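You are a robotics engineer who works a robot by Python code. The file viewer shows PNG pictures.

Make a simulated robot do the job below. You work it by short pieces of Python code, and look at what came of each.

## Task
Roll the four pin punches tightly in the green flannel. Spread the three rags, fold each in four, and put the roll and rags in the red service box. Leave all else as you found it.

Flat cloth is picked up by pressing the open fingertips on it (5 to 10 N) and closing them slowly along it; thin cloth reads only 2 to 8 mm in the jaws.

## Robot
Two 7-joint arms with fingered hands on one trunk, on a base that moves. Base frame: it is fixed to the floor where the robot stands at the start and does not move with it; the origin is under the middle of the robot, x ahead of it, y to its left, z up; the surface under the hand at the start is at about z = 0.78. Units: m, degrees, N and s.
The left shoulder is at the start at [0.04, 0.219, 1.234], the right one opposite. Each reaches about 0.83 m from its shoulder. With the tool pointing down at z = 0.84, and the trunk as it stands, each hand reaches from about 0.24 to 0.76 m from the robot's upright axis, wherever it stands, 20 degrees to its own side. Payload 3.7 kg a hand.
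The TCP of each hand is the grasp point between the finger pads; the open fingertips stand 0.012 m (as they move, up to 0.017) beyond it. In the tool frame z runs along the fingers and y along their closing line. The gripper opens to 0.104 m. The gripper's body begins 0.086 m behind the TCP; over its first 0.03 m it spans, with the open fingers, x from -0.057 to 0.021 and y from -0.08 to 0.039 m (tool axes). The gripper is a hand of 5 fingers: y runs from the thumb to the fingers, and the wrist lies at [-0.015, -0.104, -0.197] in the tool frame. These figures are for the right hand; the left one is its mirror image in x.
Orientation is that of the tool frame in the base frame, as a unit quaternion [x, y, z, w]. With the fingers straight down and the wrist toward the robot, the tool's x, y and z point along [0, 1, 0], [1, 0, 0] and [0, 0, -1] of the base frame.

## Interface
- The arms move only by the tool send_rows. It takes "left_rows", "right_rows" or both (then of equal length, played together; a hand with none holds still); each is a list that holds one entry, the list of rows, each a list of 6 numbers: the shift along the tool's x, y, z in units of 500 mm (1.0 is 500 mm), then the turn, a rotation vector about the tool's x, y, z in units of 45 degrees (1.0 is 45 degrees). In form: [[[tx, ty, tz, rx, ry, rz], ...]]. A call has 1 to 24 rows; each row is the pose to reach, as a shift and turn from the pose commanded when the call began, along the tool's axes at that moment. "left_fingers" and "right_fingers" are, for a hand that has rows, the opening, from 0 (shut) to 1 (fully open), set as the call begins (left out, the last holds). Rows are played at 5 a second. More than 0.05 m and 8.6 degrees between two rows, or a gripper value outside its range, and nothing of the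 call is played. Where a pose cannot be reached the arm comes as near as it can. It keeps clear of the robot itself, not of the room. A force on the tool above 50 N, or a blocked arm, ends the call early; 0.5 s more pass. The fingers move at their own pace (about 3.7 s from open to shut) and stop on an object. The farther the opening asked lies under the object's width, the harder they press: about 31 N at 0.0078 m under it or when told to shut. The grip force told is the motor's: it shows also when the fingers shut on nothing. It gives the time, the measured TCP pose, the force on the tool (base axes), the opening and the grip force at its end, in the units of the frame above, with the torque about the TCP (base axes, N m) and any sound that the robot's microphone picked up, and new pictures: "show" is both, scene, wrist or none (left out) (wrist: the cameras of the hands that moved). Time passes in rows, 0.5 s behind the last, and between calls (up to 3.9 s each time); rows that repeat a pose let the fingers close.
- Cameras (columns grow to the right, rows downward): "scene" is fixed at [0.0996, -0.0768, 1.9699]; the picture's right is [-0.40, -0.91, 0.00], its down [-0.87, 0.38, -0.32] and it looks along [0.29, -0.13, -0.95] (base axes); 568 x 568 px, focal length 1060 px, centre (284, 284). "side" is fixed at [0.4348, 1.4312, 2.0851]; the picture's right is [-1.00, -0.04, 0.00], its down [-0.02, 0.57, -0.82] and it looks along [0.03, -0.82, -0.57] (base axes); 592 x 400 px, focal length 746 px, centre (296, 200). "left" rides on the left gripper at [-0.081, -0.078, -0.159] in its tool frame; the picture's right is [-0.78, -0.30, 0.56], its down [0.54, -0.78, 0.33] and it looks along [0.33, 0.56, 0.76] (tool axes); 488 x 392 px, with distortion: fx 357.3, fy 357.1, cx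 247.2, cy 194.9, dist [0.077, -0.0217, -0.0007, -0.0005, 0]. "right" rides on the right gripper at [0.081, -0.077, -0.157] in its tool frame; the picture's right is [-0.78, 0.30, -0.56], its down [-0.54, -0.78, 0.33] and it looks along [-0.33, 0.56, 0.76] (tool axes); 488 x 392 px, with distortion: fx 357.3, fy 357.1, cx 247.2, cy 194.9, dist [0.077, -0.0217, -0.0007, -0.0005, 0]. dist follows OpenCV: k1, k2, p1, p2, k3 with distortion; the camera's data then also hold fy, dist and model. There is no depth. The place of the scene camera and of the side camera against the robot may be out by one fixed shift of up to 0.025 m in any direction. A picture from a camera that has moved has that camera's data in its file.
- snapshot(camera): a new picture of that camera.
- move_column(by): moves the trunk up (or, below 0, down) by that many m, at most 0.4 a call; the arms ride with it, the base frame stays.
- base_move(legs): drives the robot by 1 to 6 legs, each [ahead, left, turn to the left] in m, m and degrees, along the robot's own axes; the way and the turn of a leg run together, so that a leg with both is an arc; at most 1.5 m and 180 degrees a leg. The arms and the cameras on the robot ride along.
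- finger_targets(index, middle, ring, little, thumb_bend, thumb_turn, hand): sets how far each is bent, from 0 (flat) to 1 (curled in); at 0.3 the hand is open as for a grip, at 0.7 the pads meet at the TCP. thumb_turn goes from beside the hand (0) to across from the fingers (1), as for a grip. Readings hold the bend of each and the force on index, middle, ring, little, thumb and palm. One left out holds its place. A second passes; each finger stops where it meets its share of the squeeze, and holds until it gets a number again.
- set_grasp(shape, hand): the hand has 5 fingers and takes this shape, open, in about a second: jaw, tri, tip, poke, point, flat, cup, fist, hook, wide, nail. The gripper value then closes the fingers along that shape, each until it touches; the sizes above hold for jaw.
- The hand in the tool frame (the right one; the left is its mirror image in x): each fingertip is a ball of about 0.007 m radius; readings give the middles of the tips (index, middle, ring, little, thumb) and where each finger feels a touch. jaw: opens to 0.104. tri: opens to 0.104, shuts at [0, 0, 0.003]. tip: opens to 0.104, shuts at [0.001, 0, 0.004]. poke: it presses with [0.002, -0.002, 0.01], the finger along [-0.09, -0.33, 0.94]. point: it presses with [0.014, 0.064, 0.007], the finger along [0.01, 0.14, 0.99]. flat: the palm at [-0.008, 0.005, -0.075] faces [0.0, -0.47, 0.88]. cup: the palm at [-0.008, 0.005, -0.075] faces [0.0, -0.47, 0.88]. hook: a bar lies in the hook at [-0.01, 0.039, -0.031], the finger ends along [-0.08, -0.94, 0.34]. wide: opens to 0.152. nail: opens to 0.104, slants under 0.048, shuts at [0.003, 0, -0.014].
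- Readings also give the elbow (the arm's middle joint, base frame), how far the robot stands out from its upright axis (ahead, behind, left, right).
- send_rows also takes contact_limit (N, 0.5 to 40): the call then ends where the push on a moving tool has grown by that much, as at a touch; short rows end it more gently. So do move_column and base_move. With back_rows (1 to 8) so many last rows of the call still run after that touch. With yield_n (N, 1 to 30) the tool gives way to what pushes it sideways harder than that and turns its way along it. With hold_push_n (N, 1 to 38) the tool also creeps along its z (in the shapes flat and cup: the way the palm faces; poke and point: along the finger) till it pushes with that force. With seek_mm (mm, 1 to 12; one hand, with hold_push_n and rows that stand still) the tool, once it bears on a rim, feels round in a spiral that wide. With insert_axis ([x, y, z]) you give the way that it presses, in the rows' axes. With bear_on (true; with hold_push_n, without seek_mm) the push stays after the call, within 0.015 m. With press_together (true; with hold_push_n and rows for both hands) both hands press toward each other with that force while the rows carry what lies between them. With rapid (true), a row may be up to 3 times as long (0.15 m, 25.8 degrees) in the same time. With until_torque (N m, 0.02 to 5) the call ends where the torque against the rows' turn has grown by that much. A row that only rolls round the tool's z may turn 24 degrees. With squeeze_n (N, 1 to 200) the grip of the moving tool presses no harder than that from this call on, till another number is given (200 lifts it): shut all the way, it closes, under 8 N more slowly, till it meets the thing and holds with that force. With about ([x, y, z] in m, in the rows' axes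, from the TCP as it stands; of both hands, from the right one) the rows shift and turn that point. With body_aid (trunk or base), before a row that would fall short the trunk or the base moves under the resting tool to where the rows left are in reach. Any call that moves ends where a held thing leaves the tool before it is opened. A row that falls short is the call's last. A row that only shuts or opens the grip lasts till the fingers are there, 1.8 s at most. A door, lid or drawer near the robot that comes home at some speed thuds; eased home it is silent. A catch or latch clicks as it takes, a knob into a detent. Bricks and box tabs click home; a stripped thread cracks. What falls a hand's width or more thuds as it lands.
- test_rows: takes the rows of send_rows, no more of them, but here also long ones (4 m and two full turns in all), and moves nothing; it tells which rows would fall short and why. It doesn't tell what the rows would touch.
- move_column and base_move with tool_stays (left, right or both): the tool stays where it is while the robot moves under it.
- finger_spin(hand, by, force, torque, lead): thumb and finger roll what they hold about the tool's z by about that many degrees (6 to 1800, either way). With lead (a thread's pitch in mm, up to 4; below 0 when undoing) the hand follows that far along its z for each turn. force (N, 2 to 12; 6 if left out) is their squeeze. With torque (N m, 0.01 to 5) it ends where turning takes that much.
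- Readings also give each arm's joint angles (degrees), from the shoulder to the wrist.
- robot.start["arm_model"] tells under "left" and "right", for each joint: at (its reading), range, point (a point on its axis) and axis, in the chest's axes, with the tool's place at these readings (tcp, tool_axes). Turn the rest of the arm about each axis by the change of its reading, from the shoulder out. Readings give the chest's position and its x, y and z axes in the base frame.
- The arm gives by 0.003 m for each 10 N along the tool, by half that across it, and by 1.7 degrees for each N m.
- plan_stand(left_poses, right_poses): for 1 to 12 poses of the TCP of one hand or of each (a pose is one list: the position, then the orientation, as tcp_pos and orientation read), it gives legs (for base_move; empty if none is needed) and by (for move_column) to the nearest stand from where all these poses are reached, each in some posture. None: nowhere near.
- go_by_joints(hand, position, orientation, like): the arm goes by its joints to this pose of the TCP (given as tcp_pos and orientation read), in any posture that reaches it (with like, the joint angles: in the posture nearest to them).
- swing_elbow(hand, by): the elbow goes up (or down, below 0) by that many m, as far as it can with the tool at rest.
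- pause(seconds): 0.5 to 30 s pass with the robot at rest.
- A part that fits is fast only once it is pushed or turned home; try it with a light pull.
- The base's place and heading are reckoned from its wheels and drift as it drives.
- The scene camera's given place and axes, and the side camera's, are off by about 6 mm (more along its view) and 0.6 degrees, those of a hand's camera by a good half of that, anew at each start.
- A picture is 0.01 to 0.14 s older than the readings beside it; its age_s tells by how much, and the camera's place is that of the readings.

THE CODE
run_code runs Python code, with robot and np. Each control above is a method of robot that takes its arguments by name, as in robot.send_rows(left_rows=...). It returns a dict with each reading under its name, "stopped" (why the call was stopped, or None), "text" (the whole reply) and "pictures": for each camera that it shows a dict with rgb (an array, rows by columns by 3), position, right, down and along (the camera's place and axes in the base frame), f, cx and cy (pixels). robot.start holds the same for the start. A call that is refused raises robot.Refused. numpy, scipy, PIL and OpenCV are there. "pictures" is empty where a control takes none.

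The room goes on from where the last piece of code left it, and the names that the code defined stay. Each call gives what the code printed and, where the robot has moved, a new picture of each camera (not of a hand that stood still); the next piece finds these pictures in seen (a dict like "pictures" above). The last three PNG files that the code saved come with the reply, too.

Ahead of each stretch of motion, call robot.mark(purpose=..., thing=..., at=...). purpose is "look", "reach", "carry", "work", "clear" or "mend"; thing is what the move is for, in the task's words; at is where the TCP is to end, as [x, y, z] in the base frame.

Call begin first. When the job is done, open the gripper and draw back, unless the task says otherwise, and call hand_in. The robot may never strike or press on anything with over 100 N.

Request:
begin()

```text
The code runs in /workdir/runs/start0.
clock: 0.0
left_tcp_pos: [0.5498, -0.0389, 1.0073]
left_orientation: [0.71, 0.705, 0.001, 0.001]
left_force: [0.0, 0.0, 0.0]
left_torque: [0.0, 0.0, 0.0]
left_grip_width: 0.1035
left_grasp_force: 0.1
left_shape: jaw
left_bend: [0.3, 0.3, 0.3, 0.3, 0.3, 0.97]
left_finger forces: [0.0, 0.0, 0.1, 0.0, 0.0, 0.0]
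left_fingertips: [[-0.0064, 0.0583, 0.0029], [0.0101, 0.0589, 0.0042], [0.0283, 0.0601, -0.0003], [0.0429, 0.0578, -0.0192], [0.0, -0.0593, 0.0017]]
left_joint angles: [70.8, 8.2, -70.2, 87.3, 34.1, -91.7, 67.3]
left_elbow: [0.341, 0.2458, 1.1361]
right_tcp_pos: [0.3606, -0.3665, 0.9743]
right_orientation: [0.707, 0.708, 0.001, -0.004]
right_force: [0.0, 0.0, 0.0]
right_torque: [0.0, 0.0, 0.0]
right_grip_width: 0.1037
right_grasp_force: 0.1
right_shape: jaw
right_bend: [0.3, 0.3, 0.3, 0.3, 0.3, 0.97]
right_finger forces: [0.0, 0.0, 0.0, 0.1, 0.0, 0.1]
right_fingertips: [[0.0062, 0.0581, 0.0037], [-0.0112, 0.0592, 0.0034], [-0.0279, 0.0595, -0.0004], [-0.0427, 0.0572, -0.0187], [-0.0001, -0.0588, 0.0023]]
right_joint angles: [-5.7, 36.7, 25.9, 134.1, 44.4, -96.4, 9.6]
right_elbow: [0.033, -0.416, 0.9851]
trunk travel left (down, up): [-0.471, 0.0]
robot x, y, heading: [0.0007, -0.0007, -0.0]
stands out: [0.63, 0.29, 0.31, 0.49]
chest position: [0.0025, -0.0019, 1.2337]
chest axes: [[1.0, 0.0, -0.002], [0.0, 1.0, 0.0016], [0.002, -0.0016, 1.0]]
at 0 s; pictures: scene, right, left, side
```

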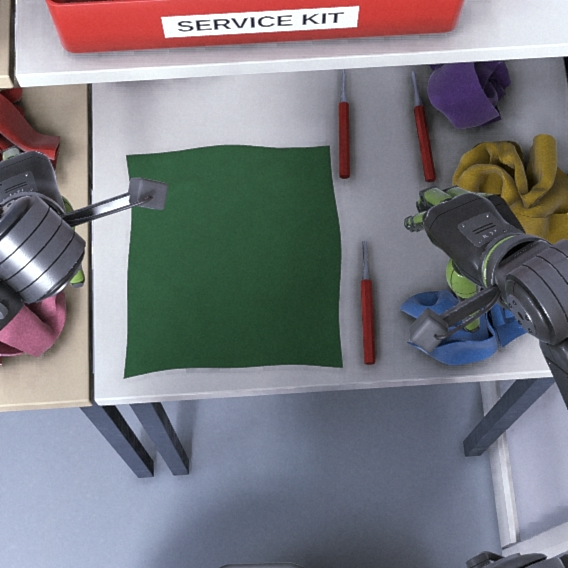

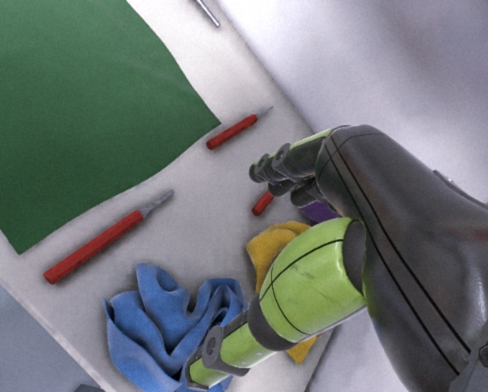

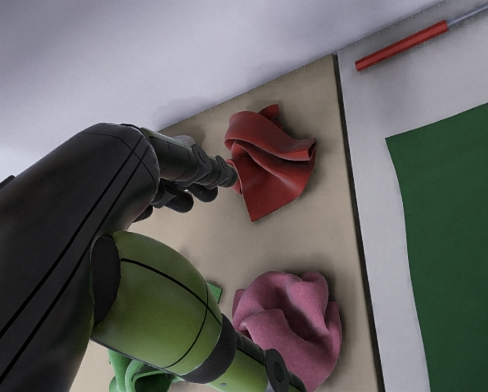

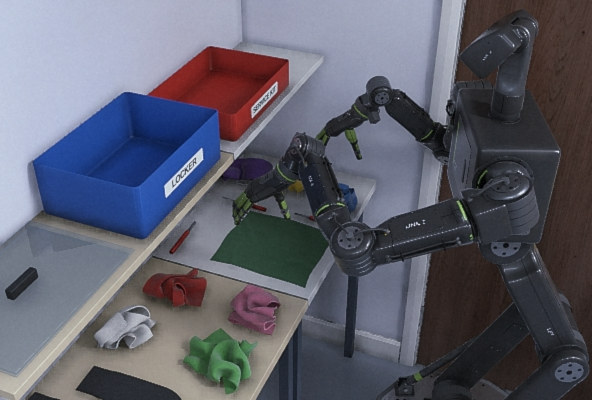

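```python
import numpy as np, cv2
from PIL import Image
S=robot.start
print(S.keys())
for k,v in S['pictures'].items():
    print(k,{a:(b if a!='rgb' else b.shape) for a,b in v.items()})
def save(p,name,scale=2,crop=None):
    im=p['rgb'] if isinstance(p,dict) else p
    if crop: im=im[crop[1]:crop[3],crop[0]:crop[2]]
    Image.fromarray(im).resize((int(im.shape[1]*scale),int(im.shape[0]*scale)),Image.LANCZOS).save(name)
save(S['pictures']['scene'],'scene.png',2)
save(S['pictures']['side'],'side.png',2.5)
save(S['pictures']['right'],'r.png',2.5)
print(S['arm_model'])
print(S['text'])
```

```text
dict_keys(['stopped', 'text', 'clock', 'left_tcp_pos', 'left_orientation', 'left_force', 'left_torque', 'left_grip_width', 'left_grasp_force', 'left_shape', 'left_bend', 'left_finger forces', 'left_fingertips', 'left_joint angles', 'left_elbow', 'right_tcp_pos', 'right_orientation', 'right_force', 'right_torque', 'right_grip_width', 'right_grasp_force', 'right_shape', 'right_bend', 'right_finger forces', 'right_fingertips', 'right_joint angles', 'right_elbow', 'trunk travel left (down, up)', 'robot x, y, heading', 'stands out', 'chest position', 'chest axes', 'pictures', 'arm_model'])
scene {'position': array([ 0.0996, -0.0768,  1.9699]), 'right': array([-0.4048, -0.9144,  0.    ]), 'down': array([-0.8659,  0.3834, -0.3212]), 'along': array([ 0.2937, -0.13  , -0.947 ]), 'f': 1059.9, 'cx': 284.0, 'cy': 284.0, 'age_s': 0.116, 'rgb': (568, 568, 3)}
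right {'position': array([ 0.2829, -0.2864,  1.1326]), 'right': array([ 0.3001, -0.7788,  0.5509]), 'down': array([-0.7775, -0.5343, -0.3317]), 'along': array([ 0.5525, -0.3289, -0.7658]), 'f': 357.3, 'cx': 247.2, 'cy': 194.9, 'fy': 357.1, 'dist': array([ 0.077 , -0.0217, -0.0007, -0.0005,  0.    ]), 'model': 'radial', 'age_s': 0.035, 'rgb': (392, 488, 3)}
left {'position': array([ 0.4702, -0.12  ,  1.1652]), 'right': array([-0.3004, -0.7737, -0.5578]), 'down': array([-0.7708,  0.5414, -0.3359]), 'along': array([ 0.5618,  0.329 , -0.759 ]), 'f': 357.3, 'cx': 247.2, 'cy': 194.9, 'fy': 357.1, 'dist': array([ 0.077 , -0.0217, -0.0007, -0.0005,  0.    ]), 'model': 'radial', 'age_s': 0.055, 'rgb': (392, 488, 3)}
side {'position': array([0.4348, 1.4312, 2.0851]), 'right': array([-0.9993, -0.0362,  0.    ]), 'down': array([-0.0207,  0.5714, -0.8204]), 'along': array([ 0.0297, -0.8198, -0.5718]), 'f': 746.4, 'cx': 296.0, 'cy': 200.0, 'age_s': 0.093, 'rgb': (400, 592, 3)}
{'left': {'at': [70.79, 8.16, -70.25, 87.25, 34.13, -91.71, 67.26], 'range': [[-66.0, 170.0], [-23.0, 147.0], [-147.0, 147.0], [2.0, 144.0], [-164.0, 164.0], [-115.0, 115.0], [-172.0, 172.0]], 'point': [[0.0375, 0.1526, 0.0004], [0.0375, 0.2211, 0.0003], [0.1265, 0.2346, -0.0305], [0.3389, 0.2474, -0.0969], [0.3838, 0.1646, -0.0792], [0.4398, -0.0193, -0.0271], [0.4732, -0.0197, -0.0708]], 'axis': [[0.0, -1.0, 0.0016], [0.3271, 0.0015, 0.945], [-0.9354, -0.1414, 0.324], [-0.2625, -0.336, -0.9045], [-0.2813, 0.9234, -0.2613], [-0.7352, -0.3824, -0.5597], [-0.6081, 0.007, 0.7939]], 'slides': [False, False, False, False, False, False, False], 'tcp': [0.5456, -0.0357, -0.2235], 'tool_axes': [[0.0078, 1.0, -0.0029], [0.9999, -0.0078, 0.0079], [0.0079, -0.0029, -1.0]]}, 'right': {'at': [-5.72, 36.71, 25.92, 134.08, 44.41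, -96.41, 9.58], 'range': [[-66.0, 170.0], [-23.0, 147.0], [-147.0, 147.0], [2.0, 144.0], [-164.0, 164.0], [-115.0, 115.0], [-172.0, 172.0]], 'point': [[0.0375, -0.1486, 0.0009], [0.0375, -0.2171, 0.001], [0.0301, -0.2741, -0.0748], [0.0311, -0.4141, -0.2483], [0.1098, -0.4121, -0.1938], [0.2523, -0.3793, -0.0587], [0.2854, -0.3791, -0.1026]], 'axis': [[0.0, -1.0, 0.0016], [-0.9952, 0.0002, 0.0976], [-0.0782, -0.599, -0.7969], [-0.3826, -0.7201, 0.5788], [0.7157, 0.1651, 0.6786], [0.1355, -0.986, 0.097], [0.6009, 0.0039, -0.7993]], 'slides': [False, False, False, False, False, False, False], 'tcp': [0.3565, -0.3634, -0.256], 'tool_axes': [[-0.0025, 1.0, 0.0031], [1.0, 0.0025, -0.0012], [-0.0012, 0.0031, -1.0]]}}
clock: 0.0
left_tcp_pos: [0.5498, -0.0389, 1.0073]
left_orientation: [0.71, 0.705, 0.001, 0.001]
left_force: [0.0, 0.0, 0.0]
left_torque: [0.0, 0.0, 0.0]
left_grip_width: 0.1035
left_grasp_force: 0.1
left_shape: jaw
left_bend: [0.3, 0.3, 0.3, 0.3, 0.3, 0.97]
left_finger forces: [0.0, 0.0, 0.1, 0.0, 0.0, 0.0]
left_fingertips: [[-0.0064, 0.0583, 0.0029], [0.0101, 0.0589, 0.0042], [0.0283, 0.0601, -0.0003], [0.0429, 0.0578, -0.0192], [0.0, -0.0593, 0.0017]]
left_joint angles: [70.8, 8.2, -70.2, 87.3, 34.1, -91.7, 67.3]
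left_elbow: [0.341, 0.2458, 1.1361]
right_tcp_pos: [0.3606, -0.3665, 0.9743]
right_orientation: [0.707, 0.708, 0.001, -0.004]
right_force: [0.0, 0.0, 0.0]
right_torque: [0.0, 0.0, 0.0]
right_grip_width: 0.1037
right_grasp_force: 0.1
right_shape: jaw
right_bend: [0.3, 0.3, 0.3, 0.3, 0.3, 0.97]
right_finger forces: [0.0, 0.0, 0.0, 0.1, 0.0, 0.1]
right_fingertips: [[0.0062, 0.0581, 0.0037], [-0.0112, 0.0592, 0.0034], [-0.0279, 0.0595, -0.0004], [-0.0427, 0.0572, -0.0187], [-0.0001, -0.0588, 0.0023]]
right_joint angles: [-5.7, 36.7, 25.9, 134.1, 44.4, -96.4, 9.6]
right_elbow: [0.033, -0.416, 0.9851]
trunk travel left (down, up): [-0.471, 0.0]
robot x, y, heading: [0.0007, -0.0007, -0.0]
stands out: [0.63, 0.29, 0.31, 0.49]
chest position: [0.0025, -0.0019, 1.2337]
chest axes: [[1.0, 0.0, -0.002], [0.0, 1.0, 0.0016], [0.002, -0.0016, 1.0]]
at 0 s; pictures: scene.png, side.png, r.png
```

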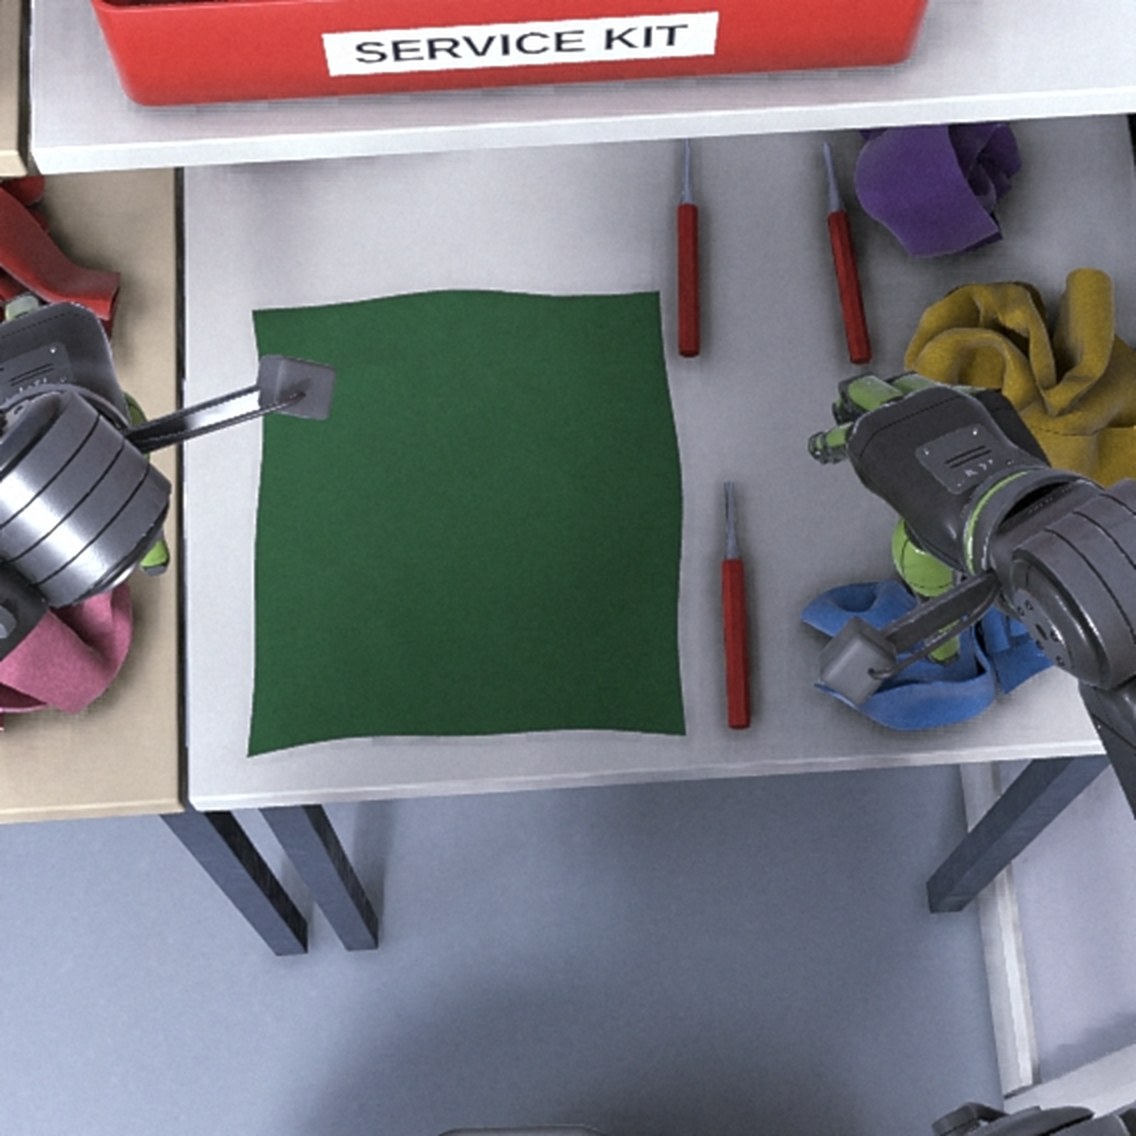

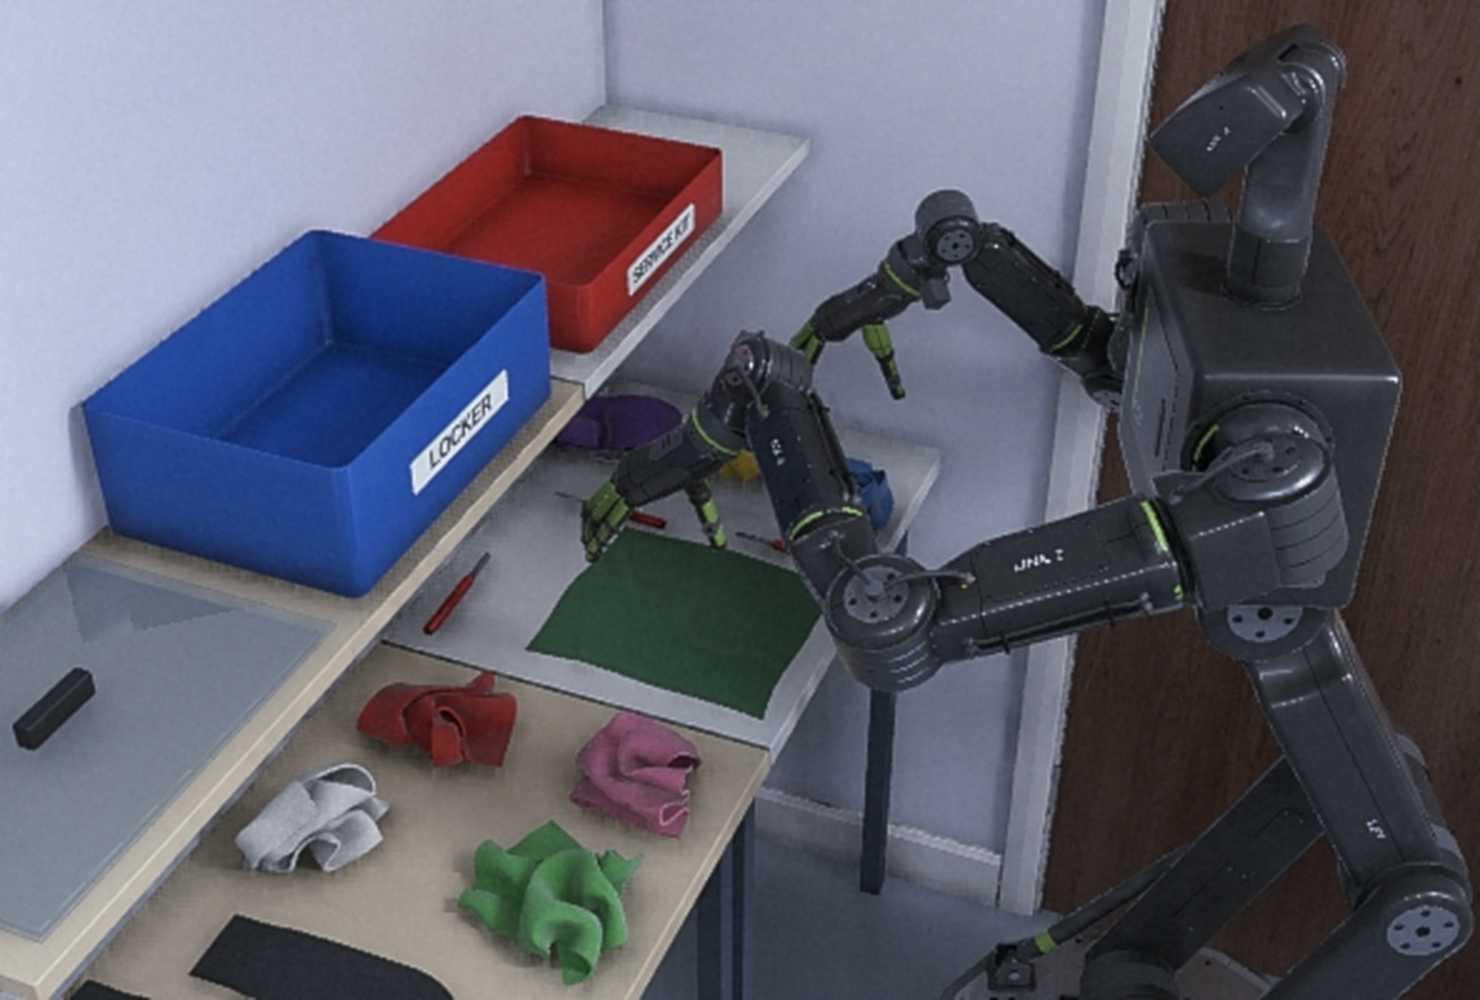

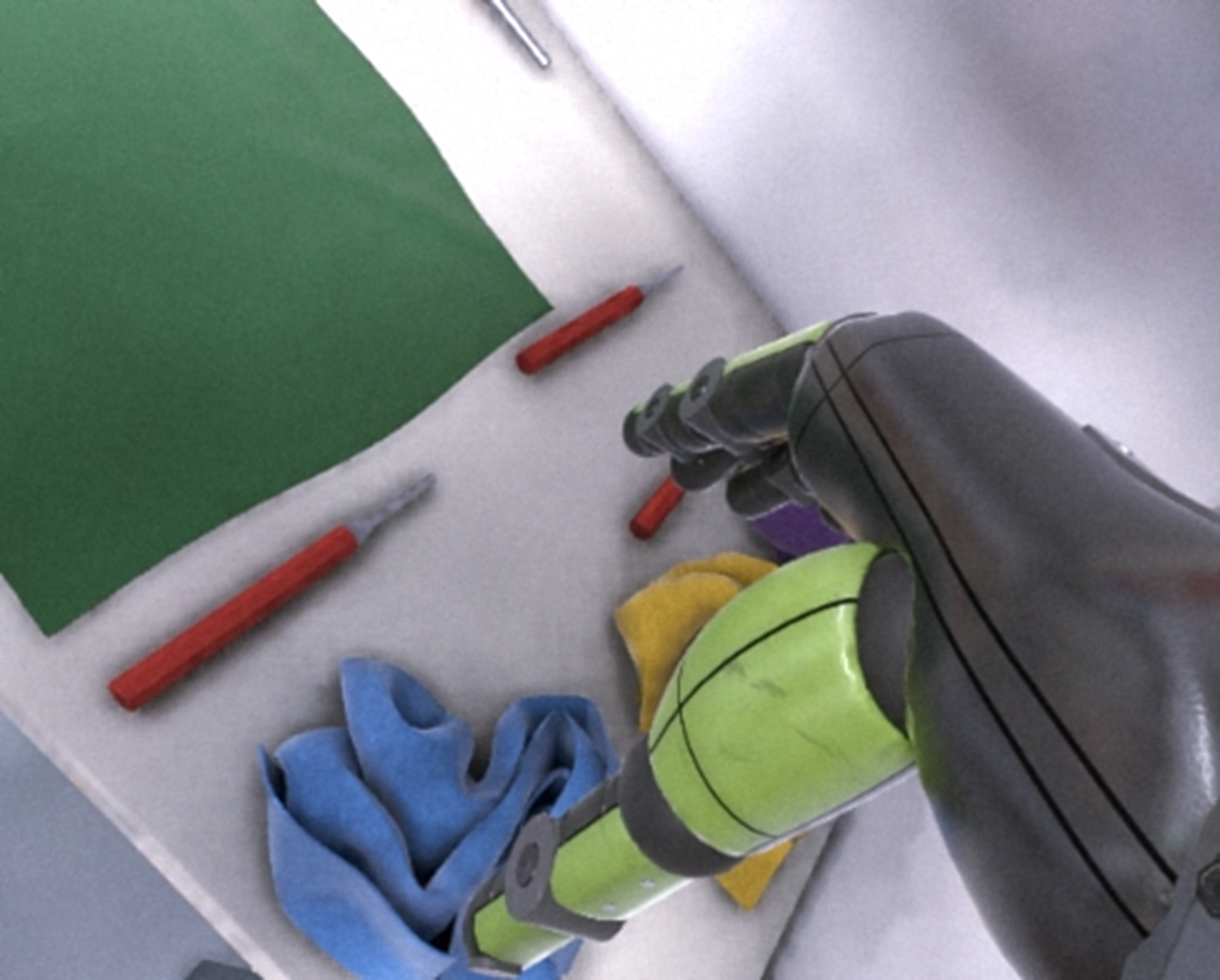

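```python
from scipy.spatial.transform import Rotation as Rot
from PIL import ImageDraw
np.set_printoptions(precision=4,suppress=True,linewidth=150)
def camR(c):
    R=np.array([c['right'],c['down'],c['along']],float)
    return R
def proj(c,P):
    P=np.atleast_2d(np.asarray(P,float))
    q=(P-np.asarray(c['position']))@camR(c).T
    x=q[:,0]/q[:,2];y=q[:,1]/q[:,2]
    if 'dist' in c and c['dist'] is not None:
        k1,k2,p1,p2,k3=c['dist'];r2=x*x+y*y
        r2c=np.minimum(r2,1.5)
        d=1+k1*r2c+k2*r2c**2+k3*r2c**3
        x,y=x*d+2*p1*x*y+p2*(r2+2*x*x),y*d+p1*(r2+2*y*y)+2*p2*x*y
    u=c['f']*x+c['cx'];v=c.get('fy',c['f'])*y+c['cy']
    u=np.where(q[:,2]>0,u,-1e4)
    return np.stack([u,v],1)
def ray(c,uv):
    u,v=uv
    if 'dist' in c and c['dist'] is not None:
        K=np.array([[c['f'],0,c['cx']],[0,c['fy'],c['cy']],[0,0,1]])
        x,y=cv2.undistortPoints(np.array([[[u,v]]],float),K,np.array(c['dist'],float))[0,0]
    else:
        x=(u-c['cx'])/c['f'];y=(v-c['cy'])/c['f']
    d=np.array([x,y,1])@camR(c)
    return np.asarray(c['position'],float),d/np.linalg.norm(d)
def back(c,uv,z):
    o,d=ray(c,uv);return o+d*(z-o[2])/d[2]
def tri(*pairs):
    A=np.zeros((3,3));b=np.zeros(3);rs=[]
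    for c,uv in pairs:
        o,d=ray(c,uv);M=np.eye(3)-np.outer(d,d);A+=M;b+=M@o;rs.append((o,M))
    p=np.linalg.solve(A,b)
    return p,[float(np.linalg.norm(M@(p-o))) for o,M in rs]
P0=S['pictures'];sc,sd,rc,lc=P0['scene'],P0['side'],P0['right'],P0['left']
# flannel corners
print('far-left',tri((sc,(127,155.5)),(sd,(211,259.5)),(lc,(386,138))))
print('far-right',tri((sc,(329.5,146)),(rc,(221,123.5))))
print('near-right',tri((sc,(343,367.5)),(rc,(20,254))))
print('near-left',tri((sc,(124,378)),(sd,(305,287))))
for n,uv in dict(fl=(127,155.5),fr=(329.5,146),nr=(343,367.5),nl=(124,378),tl=(95,403),tr=(550,375),tbl=(93,85)).items(): print(n,back(sc,uv,0.78))
print('shelf corner',tri((sc,(16,75)),(sd,(234,153))))
print('box bottom corner',tri((sc,(68,52)),(sd,(234,140))),tri((sc,(455,31)),(sd,(289,86))))
```

```text
far-left (array([ 0.7129, -0.1382,  0.7779]), [0.012362129597370989, 0.013486048731223084, 0.005296469501154616])
far-right (array([ 0.6124, -0.3659,  0.7768]), [0.00016740979635864058, 0.0001674097963584802])
near-right (array([ 0.357 , -0.2649,  0.7568]), [0.00409644419156226, 0.004096444191562292])
near-left (array([ 0.4512, -0.0286,  0.7861]), [0.013980016505513004, 0.013980016505512982])
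fl [ 0.7006 -0.1306  0.78  ]
fr [ 0.611  -0.3649  0.78  ]
nr [ 0.348  -0.2612  0.78  ]
nl [ 0.4387 -0.0255  0.78  ]
tl [0.4248 0.0153 0.78  ]
tr [ 0.2434 -0.4755  0.78  ]
tbl [ 0.8098 -0.1267  0.78  ]
shelf corner (array([ 0.6248, -0.0558,  1.171 ]), [0.010996642584364872, 0.010996642584364578])
box bottom corner (array([ 0.6278, -0.1048,  1.1757]), [0.013446634308898366, 0.013446634308898432]) (array([ 0.5126, -0.422 ,  1.1662]), [0.0103210571519624, 0.0103210571519626])
at 0 s; pictures: none, as the robot has not moved
```

```python
TH=np.radians(-20.3)
A_=np.array([np.cos(TH),np.sin(TH),0]);L_=np.array([-np.sin(TH),np.cos(TH),0]);Z_=np.array([0,0,1.])
RT=np.array([A_,L_,Z_]).T
def W(a,l=None,z=None):
    if l is None: return RT@np.asarray(a,float)
    return RT@np.array([a,l,z],float)
def T(p): return RT.T@np.asarray(p,float)
def ortho(c,z=0.78,ar=(0.35,0.92),lr=(-0.52,0.25),res=1400,grid=0.05,name=None,marks=None):
    aa=np.arange(ar[1],ar[0],-1/res);ll=np.arange(lr[1],lr[0],-1/res)
    LL,AA=np.meshgrid(ll,aa)
    P=np.stack([AA.ravel(),LL.ravel(),np.full(AA.size,z)],1)@RT.T
    uv=proj(c,P).astype(np.float32)
    im=cv2.remap(c['rgb'],uv[:,0].reshape(AA.shape),uv[:,1].reshape(AA.shape),cv2.INTER_CUBIC)
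    raw=im.copy()
    if name:
        I=Image.fromarray(im);d=ImageDraw.Draw(I,'RGBA')
        if grid:
            for a in np.arange(np.ceil(ar[0]/grid)*grid,ar[1],grid):
                y=(ar[1]-a)*res;d.line([(0,y),(I.width,y)],fill=(255,255,0,70));d.text((2,y),f'{a:.2f}',fill=(255,255,0,255))
            for l in np.arange(np.ceil(lr[0]/grid)*grid,lr[1],grid):
                x=(lr[1]-l)*res;d.line([(x,0),(x,I.height)],fill=(255,255,0,70));d.text((x+2,2),f'{l:.2f}',fill=(255,255,0,255))
        for m in (marks or []):
            x=(lr[1]-m[1])*res;y=(ar[1]-m[0])*res;d.ellipse([x-3,y-3,x+3,y+3],outline=(255,0,255,255))
        I.save(name)
    return raw
ortho(sc,name='o1.png');ortho(rc,name='o2.png');ortho(lc,name='o3.png');
```

```text
at 0 s; pictures: o1.png, o2.png, o3.png
```

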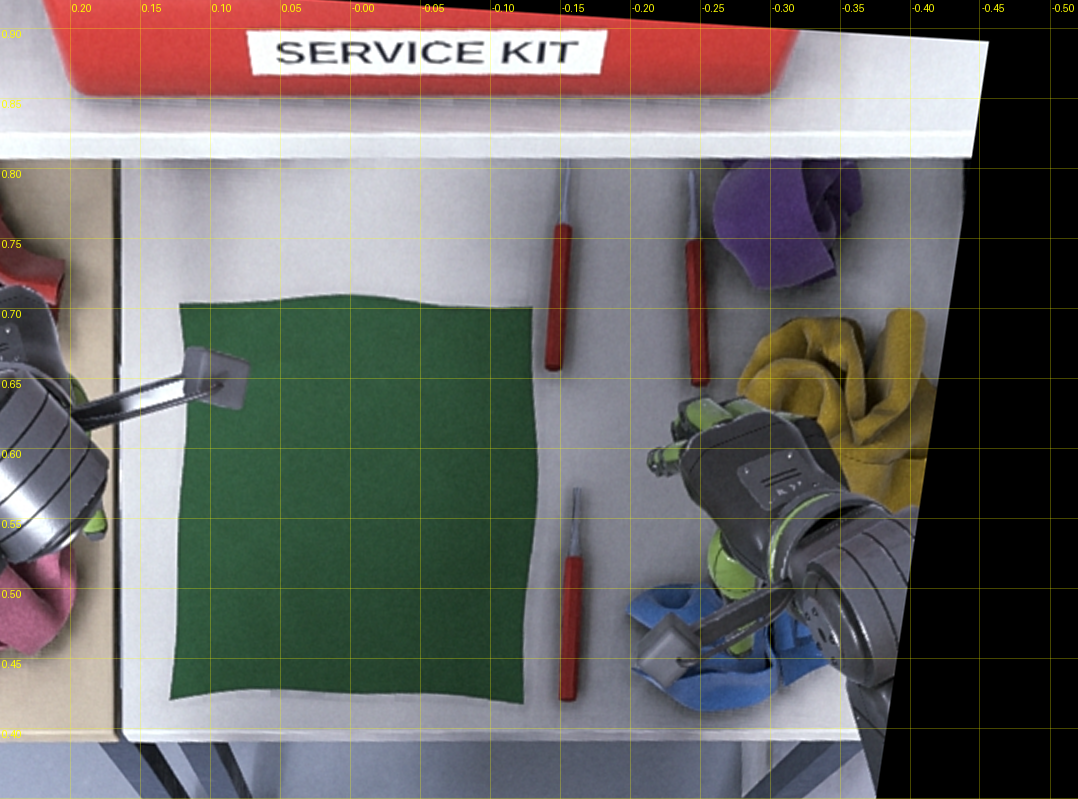

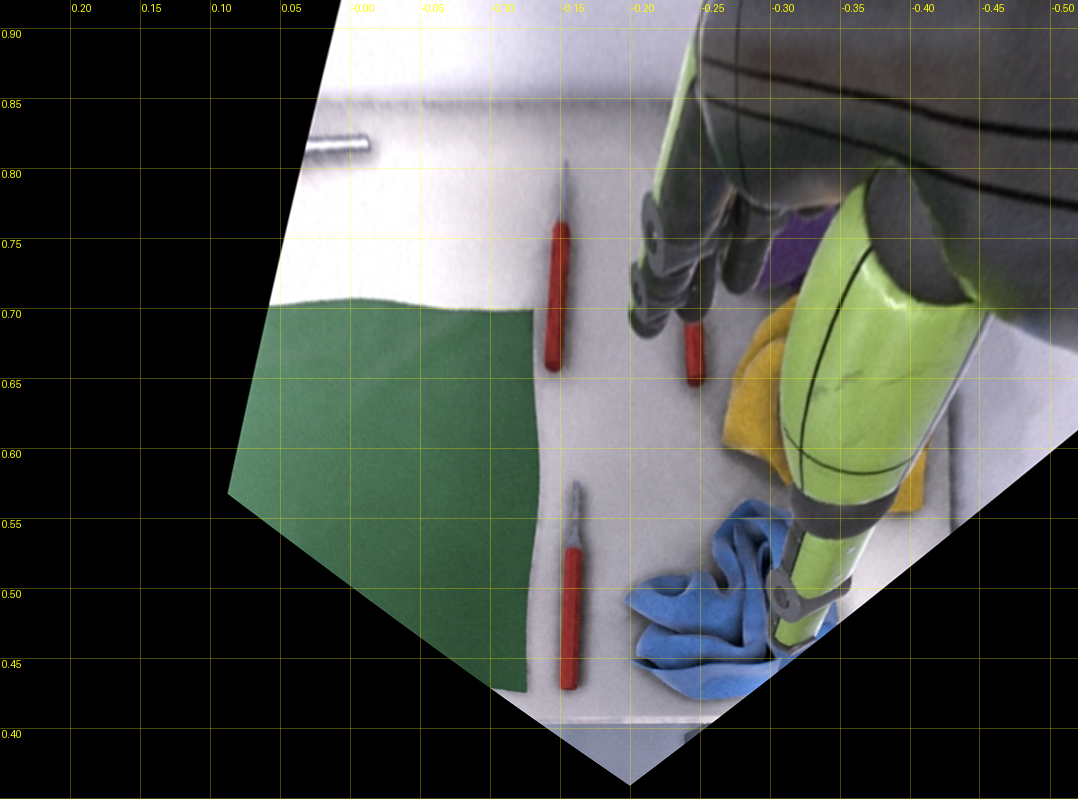

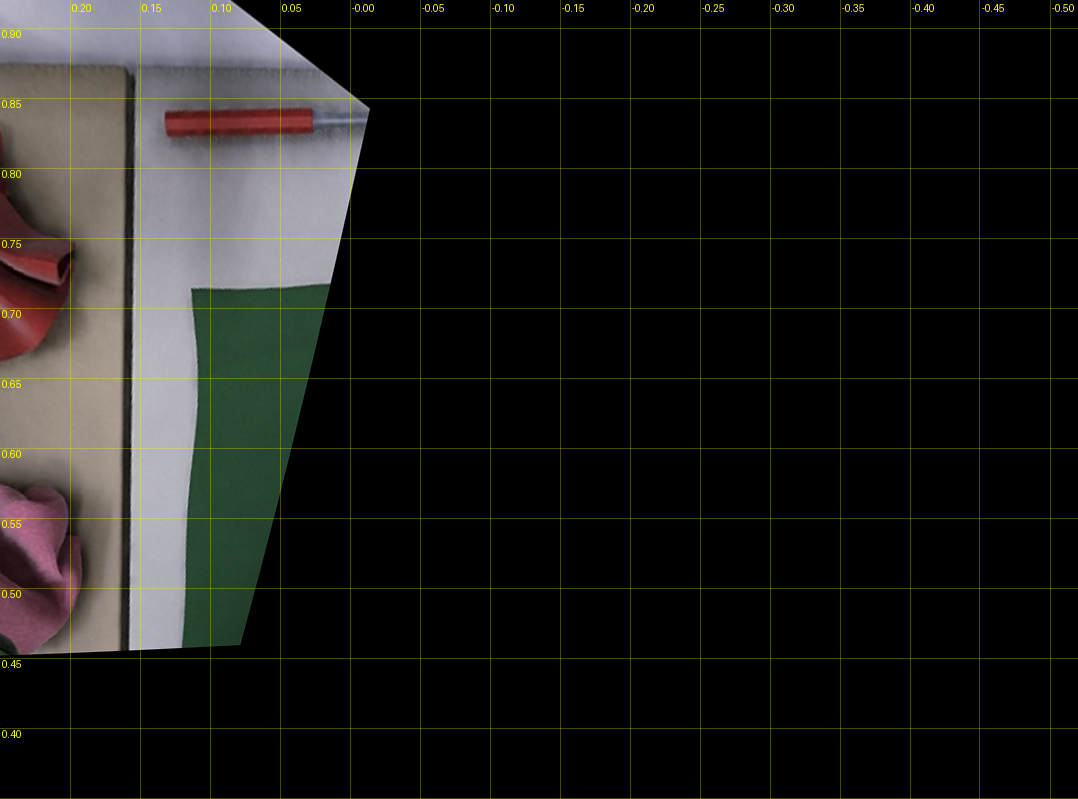

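```python
def snap(cam,n=1):
    ims=[]
    for i in range(n):
        r=robot.snapshot(camera=cam)
        p=r['pictures'][cam] if 'pictures' in r else r
        ims.append(p['rgb'].astype(float))
    p=dict(p);p['rgb']=np.clip(np.mean(ims,0)+0.5,0,255).astype(np.uint8)
    return p
sc0=snap('scene',4);sd0=snap('side',4);lc0=snap('left',3);rc0=snap('right',3)
def tips(r,h):
    R=Rot.from_quat(r[h+'_orientation']).as_matrix()
    return np.array(r[h+'_tcp_pos'])+np.array(r[h+'_fingertips'])@R.T
def overlay(c,pts,name,scale=3,crop=None,col=(255,0,255),rad=3,step=20):
    im=c['rgb'];x0,y0=(crop[0],crop[1]) if crop else (0,0)
    if crop: im=im[crop[1]:crop[3],crop[0]:crop[2]]
    I=Image.fromarray(im).resize((int(im.shape[1]*scale),int(im.shape[0]*scale)),Image.BICUBIC);d=ImageDraw.Draw(I)
    if step:
        for u in range((x0//step+1)*step,x0+im.shape[1],step):
            X=(u-x0+0.5)*scale;d.line([(X,0),(X,8)],fill=(255,255,0));d.text((X+2,8),str(u),fill=(255,255,0))
        for v in range((y0//step+1)*step,y0+im.shape[0],step):
            Y=(v-y0+0.5)*scale;d.line([(0,Y),(8,Y)],fill=(255,255,0));d.text((10,Y-5),str(v),fill=(255,255,0))
    if pts is not None and len(pts):
        for u,v in proj(c,pts):
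            X=(u-x0+0.5)*scale;Y=(v-y0+0.5)*scale;d.ellipse([X-rad,Y-rad,X+rad,Y+rad],outline=col)
    I.save(name)
pts=np.vstack([tips(S,'left'),tips(S,'right')])
overlay(sc0,pts,'a.png',2.2)
overlay(sd0,pts,'b.png',5,crop=(140,30,400,310))
overlay(lc0,pts,'c.png',2.5)
```

```text
at 0 s; pictures: a.png, b.png, c.png
```

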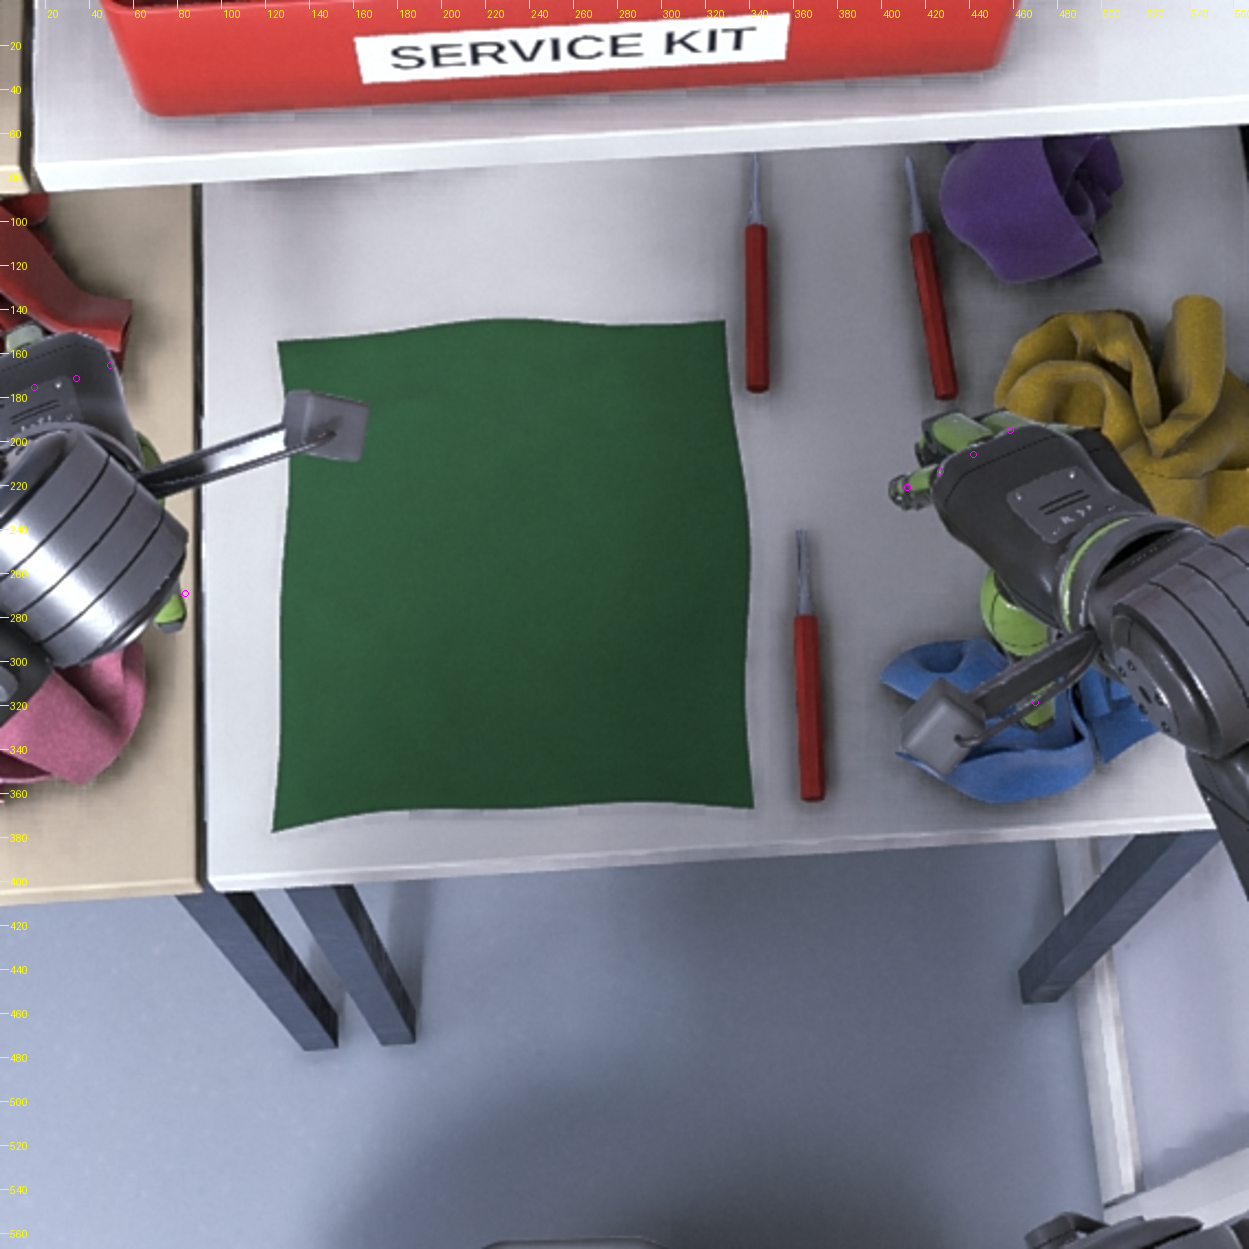

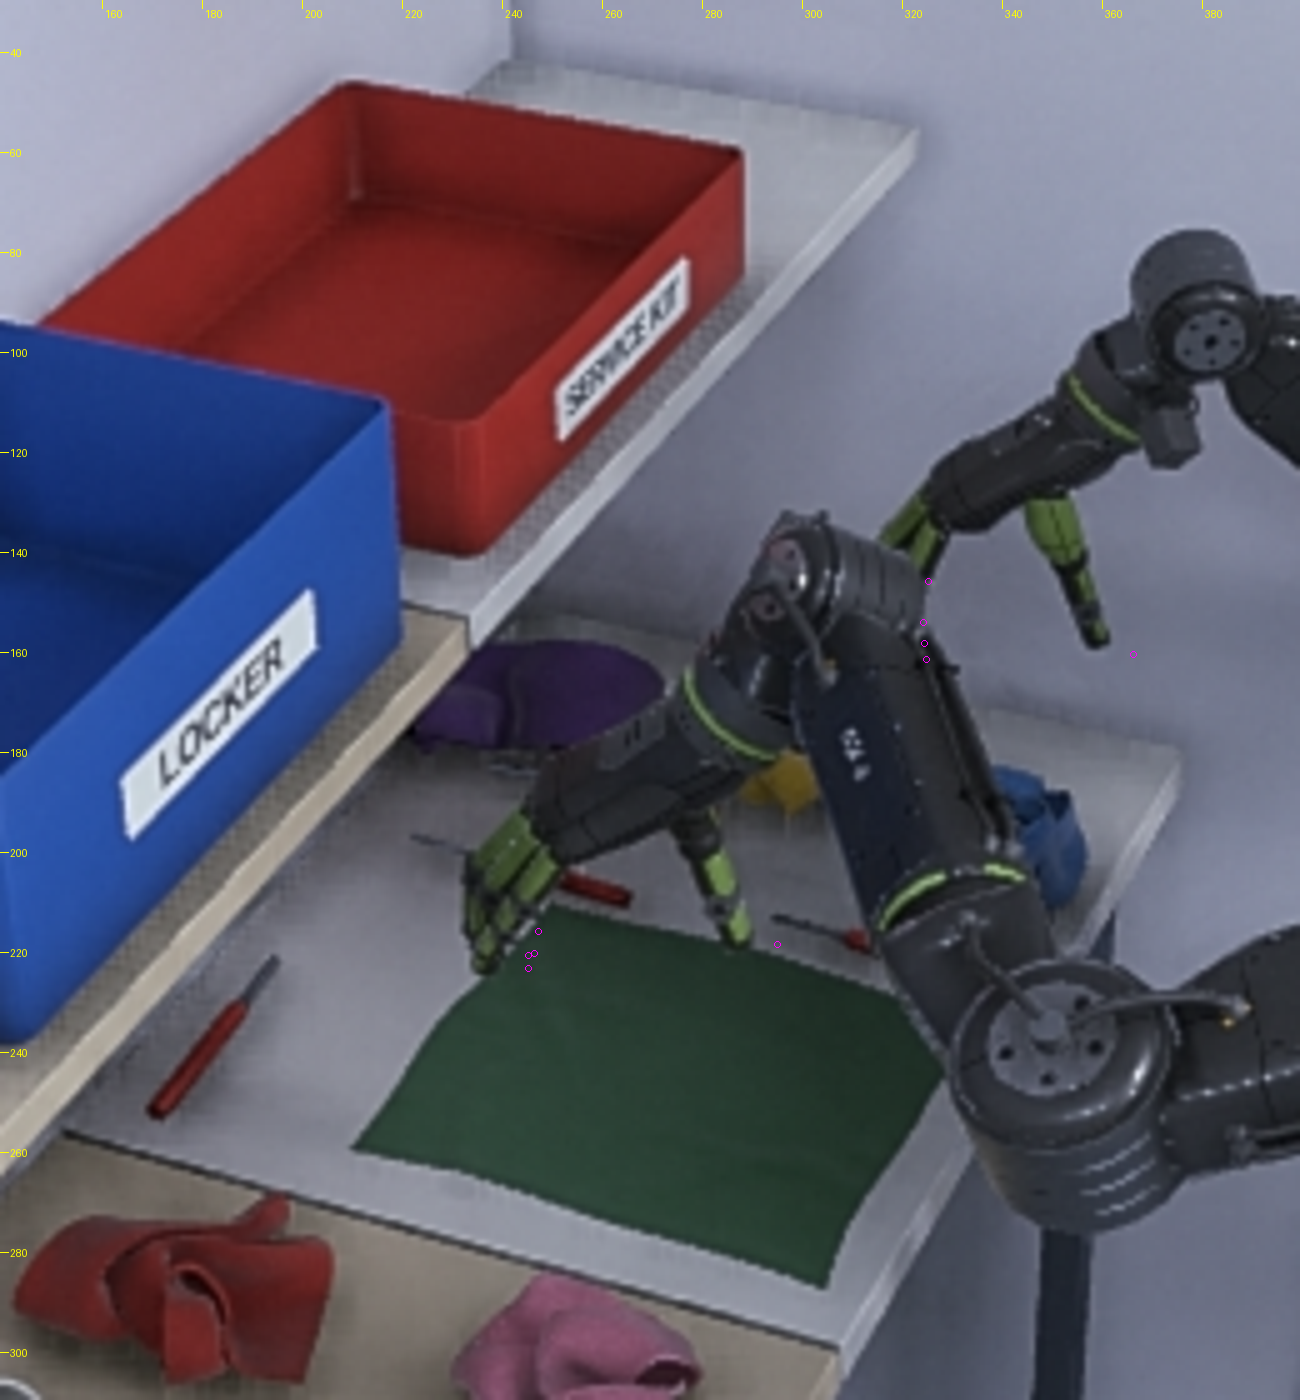

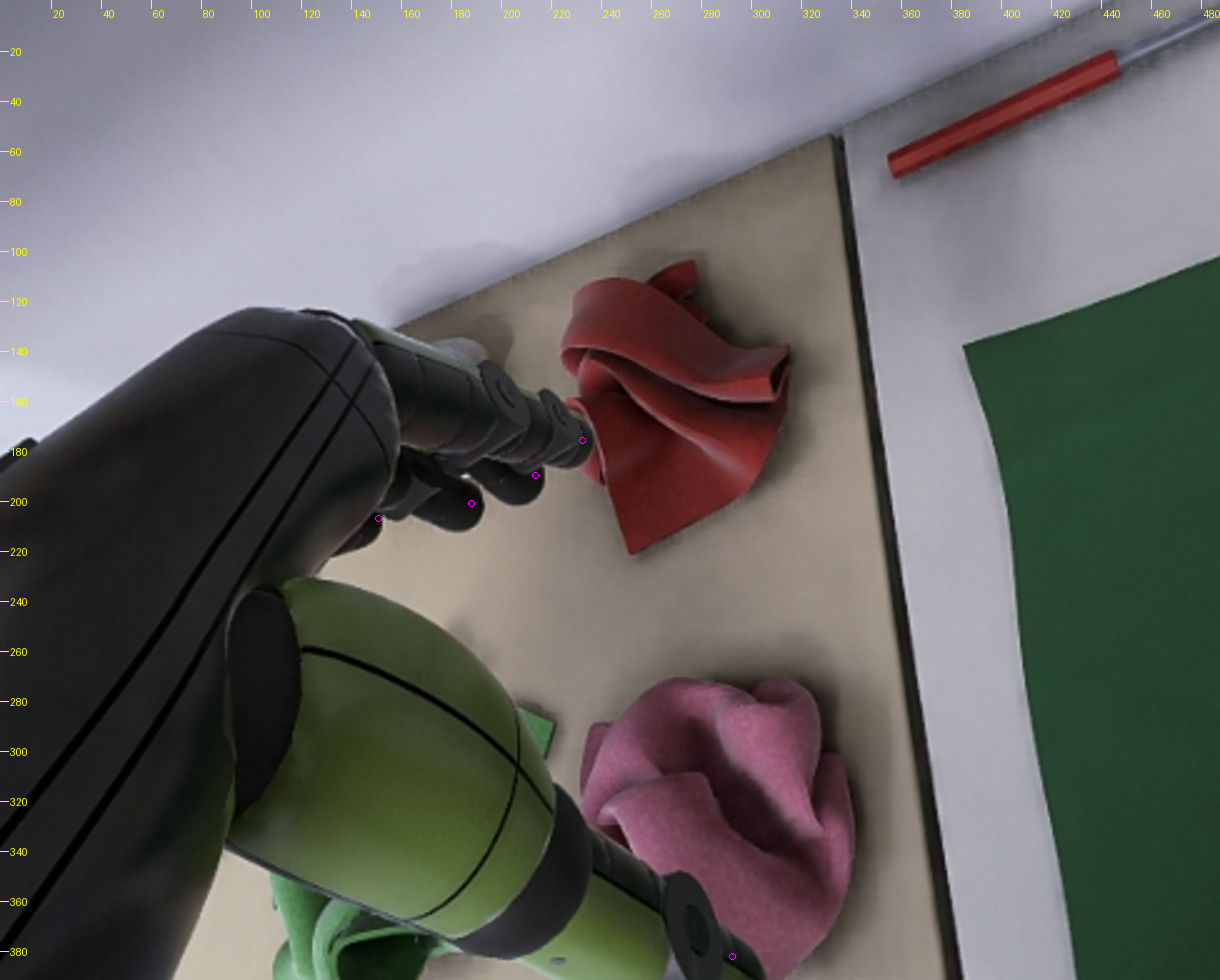

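```python
from scipy.optimize import least_squares
def adj(c,x):
    c=dict(c);R=Rot.from_rotvec(x[3:6]).as_matrix()
    c['position']=np.asarray(c['position'])+x[:3]
    for k in('right','down','along'): c[k]=R@np.asarray(c[k])
    return c
cams=dict(sc=sc0,sd=sd0,lc=lc0,rc=rc0)
obs={ # name:(height over table or None,{cam:uv})
'FL':(0.002,dict(sc=(125.9,154.5),sd=(210.1,258.9),lc=(384.7,137.9))),
'FR':(0.002,dict(sc=(329,145),rc=(220.7,123))),
'NR':(0.002,dict(sc=(342.2,366.3),rc=(19.3,254.3))),
'NL':(0.002,dict(sc=(123.1,377.7),sd=(304.7,287.1))),
'P4b':(0.006,dict(sd=(170.9,251.5),lc=(356.3,66.3))),
'P4h':(0.006,dict(sd=(188.1,230.1),lc=(445.9,24.7))),
'P4t':(0.006,dict(sd=(194.5,221.5),rc=(217.7,25.3))),
'P2b':(0.006,dict(sd=(265.5,208.9),sc=(344.3,176),rc=(209,145))),
'P2t':(0.006,dict(sd=(222.1,196.9),rc=(272.3,106.3))),
'P1t':(0.006,dict(sd=(294.1,213.1),sc=(363.8,240.7),rc=(173,191.5))),
'P1b':(0.006,dict(sc=(369,362),rc=(48.5,278))),
'P3b':(0.006,dict(sc=(429.5,179.5),rc=(255,211.5))),
'TBL':(0.0,dict(sd=(151.9,255.5),lc=(336.7,50.7))),
'TFL':(0.0,dict(sd=(307.5,299.5),sc=(94,398))),
'SHL':(None,dict(sd=(233.3,153),sc=(15,74.5))),
}
known=[('sd',tips(S,'left')[4],(286.9,217.1)),('sd',tips(S,'right')[4],(359.1,156.7)),('sd',tips(S,'left')[1],(236.5,221)),('sc',tips(S,'right')[0],(410,223)),('sc',tips(S,'left')[4],(78.5,278))]
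names=list(obs)
def unpack(x):
    sh=x[24:27]
    cs={k:adj(cams[k],x[6*i:6*i+6]+(np.r_[sh,0,0,0] if k in('sc','sd') else 0)) for i,k in enumerate(cams)}
    return cs,x[27],x[28:].reshape(-1,3)
def res(x):
    cs,zt,P=unpack(x);r=[]
    for i,k in enumerate(cams):
        s=(0.007,0.008) if k in('sc','sd') else (0.004,0.007)
        r+=list(x[6*i:6*i+3]/s[0])+list(x[6*i+3:6*i+6]/s[1])
    r+=list(x[24:27]/0.013);r.append((zt-0.78)/0.01)
    for n,p in zip(names,P):
        h,o=obs[n]
        if h is not None: r.append((p[2]-zt-h)/0.001)
        for k,uv in o.items(): r+=list((proj(cs[k],p)[0]-uv)/0.8)
    for k,p,uv in known: r+=list((proj(cs[k],p)[0]-uv)/(2 if k=='sd' else 4))
    return np.array(r)
x0=np.r_[np.zeros(27),0.78,np.concatenate([tri(*[(cams[k],uv) for k,uv in obs[n][1].items()])[0] for n in names])]
sol=least_squares(res,x0);cs,zt,P=unpack(sol.x)
print(sol.cost,zt,sol.x[:27].round(4))
for n,p in zip(names,P): print(n,T(p))
XC={k:sol.x[6*i:6*i+6]+(np.r_[sol.x[24:27],0,0,0] if k in('sc','sd') else 0) for i,k in enumerate(cams)}
zs=P[-1][2]
def bs(X,Y): return (140+X/5-0.5,30+Y/5-0.5)
for n,uv in dict(shelfFR=bs(919,128),shelfBR=bs(512,60),boxbotFL=bs(480,553),boxbotFR=bs(745,277)).items(): print(n,T(back(cs['sd'],uv,zs)))
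print('table FR',T(back(cs['sd'],(375.5,179.5),zt)))
for h in (0.08,0.09,0.1):
    print(h,[T(back(cs['sd'],uv,zs+h)) for uv in (bs(480,420),bs(745,150),bs(345,80))])
print('box bottom (scene)',T(back(cs['sc'],(64,52),zs)),T(back(cs['sc'],(455,31),zs)))
print('skirt',T(back(cs['sc'],(480,385),0)),T(back(cs['sc'],(501,548),0)))
print('legs',[T(back(cs['sc'],uv,0)) for uv in((146,476),(181,474),(473,455))])
```

```text
11.341220276510441 0.777935889425914 [ 0.006   0.0001 -0.0042  0.0012 -0.001  -0.0012 -0.0055 -0.0028  0.002   0.0044  0.0054 -0.006  -0.0011  0.0016 -0.0016  0.0027  0.0041  0.001
 -0.0036 -0.0009  0.0063 -0.0019 -0.0057 -0.0064  0.0016 -0.0093 -0.0075]
FL [0.7091 0.1151 0.7801]
FR [ 0.7062 -0.1337  0.7799]
NR [ 0.4266 -0.1274  0.7799]
NL [0.4291 0.123  0.7801]
P4b [0.8212 0.1313 0.7841]
P4h [0.8238 0.0298 0.7842]
P4t [ 0.825  -0.0149  0.7838]
P2b [ 0.6615 -0.1485  0.7842]
P2t [ 0.8098 -0.1588  0.7839]
P1t [ 0.5766 -0.1653  0.7838]
P1b [ 0.4289 -0.158   0.7839]
P3b [ 0.6504 -0.2514  0.7839]
TBL [0.8672 0.1552 0.7776]
TFL [0.408  0.157  0.7775]
SHL [0.6002 0.1558 1.1667]
shelfFR [ 0.5971 -0.4394  1.1667]
shelfBR [ 0.86   -0.4369  1.1667]
boxbotFL [0.6215 0.1006 1.1667]
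boxbotFR [ 0.6169 -0.2202  1.1667]
table FR [ 0.4095 -0.4364  0.7779]
0.08 [array([0.6121, 0.1124, 1.2467]), array([ 0.6124, -0.2093,  1.2467]), array([ 0.8496, -0.2088,  1.2467])]
0.09 [array([0.6037, 0.1289, 1.2567]), array([ 0.6039, -0.1891,  1.2567]), array([ 0.8383, -0.1885,  1.2567])]
0.1 [array([0.5953, 0.1453, 1.2667]), array([ 0.5955, -0.1688,  1.2667]), array([ 0.8271, -0.1683,  1.2667])]
box bottom (scene) [0.6192 0.1145 1.1667] [ 0.6181 -0.2204  1.1667]
skirt [ 0.5693 -0.4396  0.    ] [ 0.2688 -0.4404  0.    ]
legs [array([0.4385, 0.1941, 0.    ]), array([0.438 , 0.1297, 0.    ]), array([ 0.4385, -0.4104,  0.    ])]
at 0 s; pictures: none, as the robot has not moved
```

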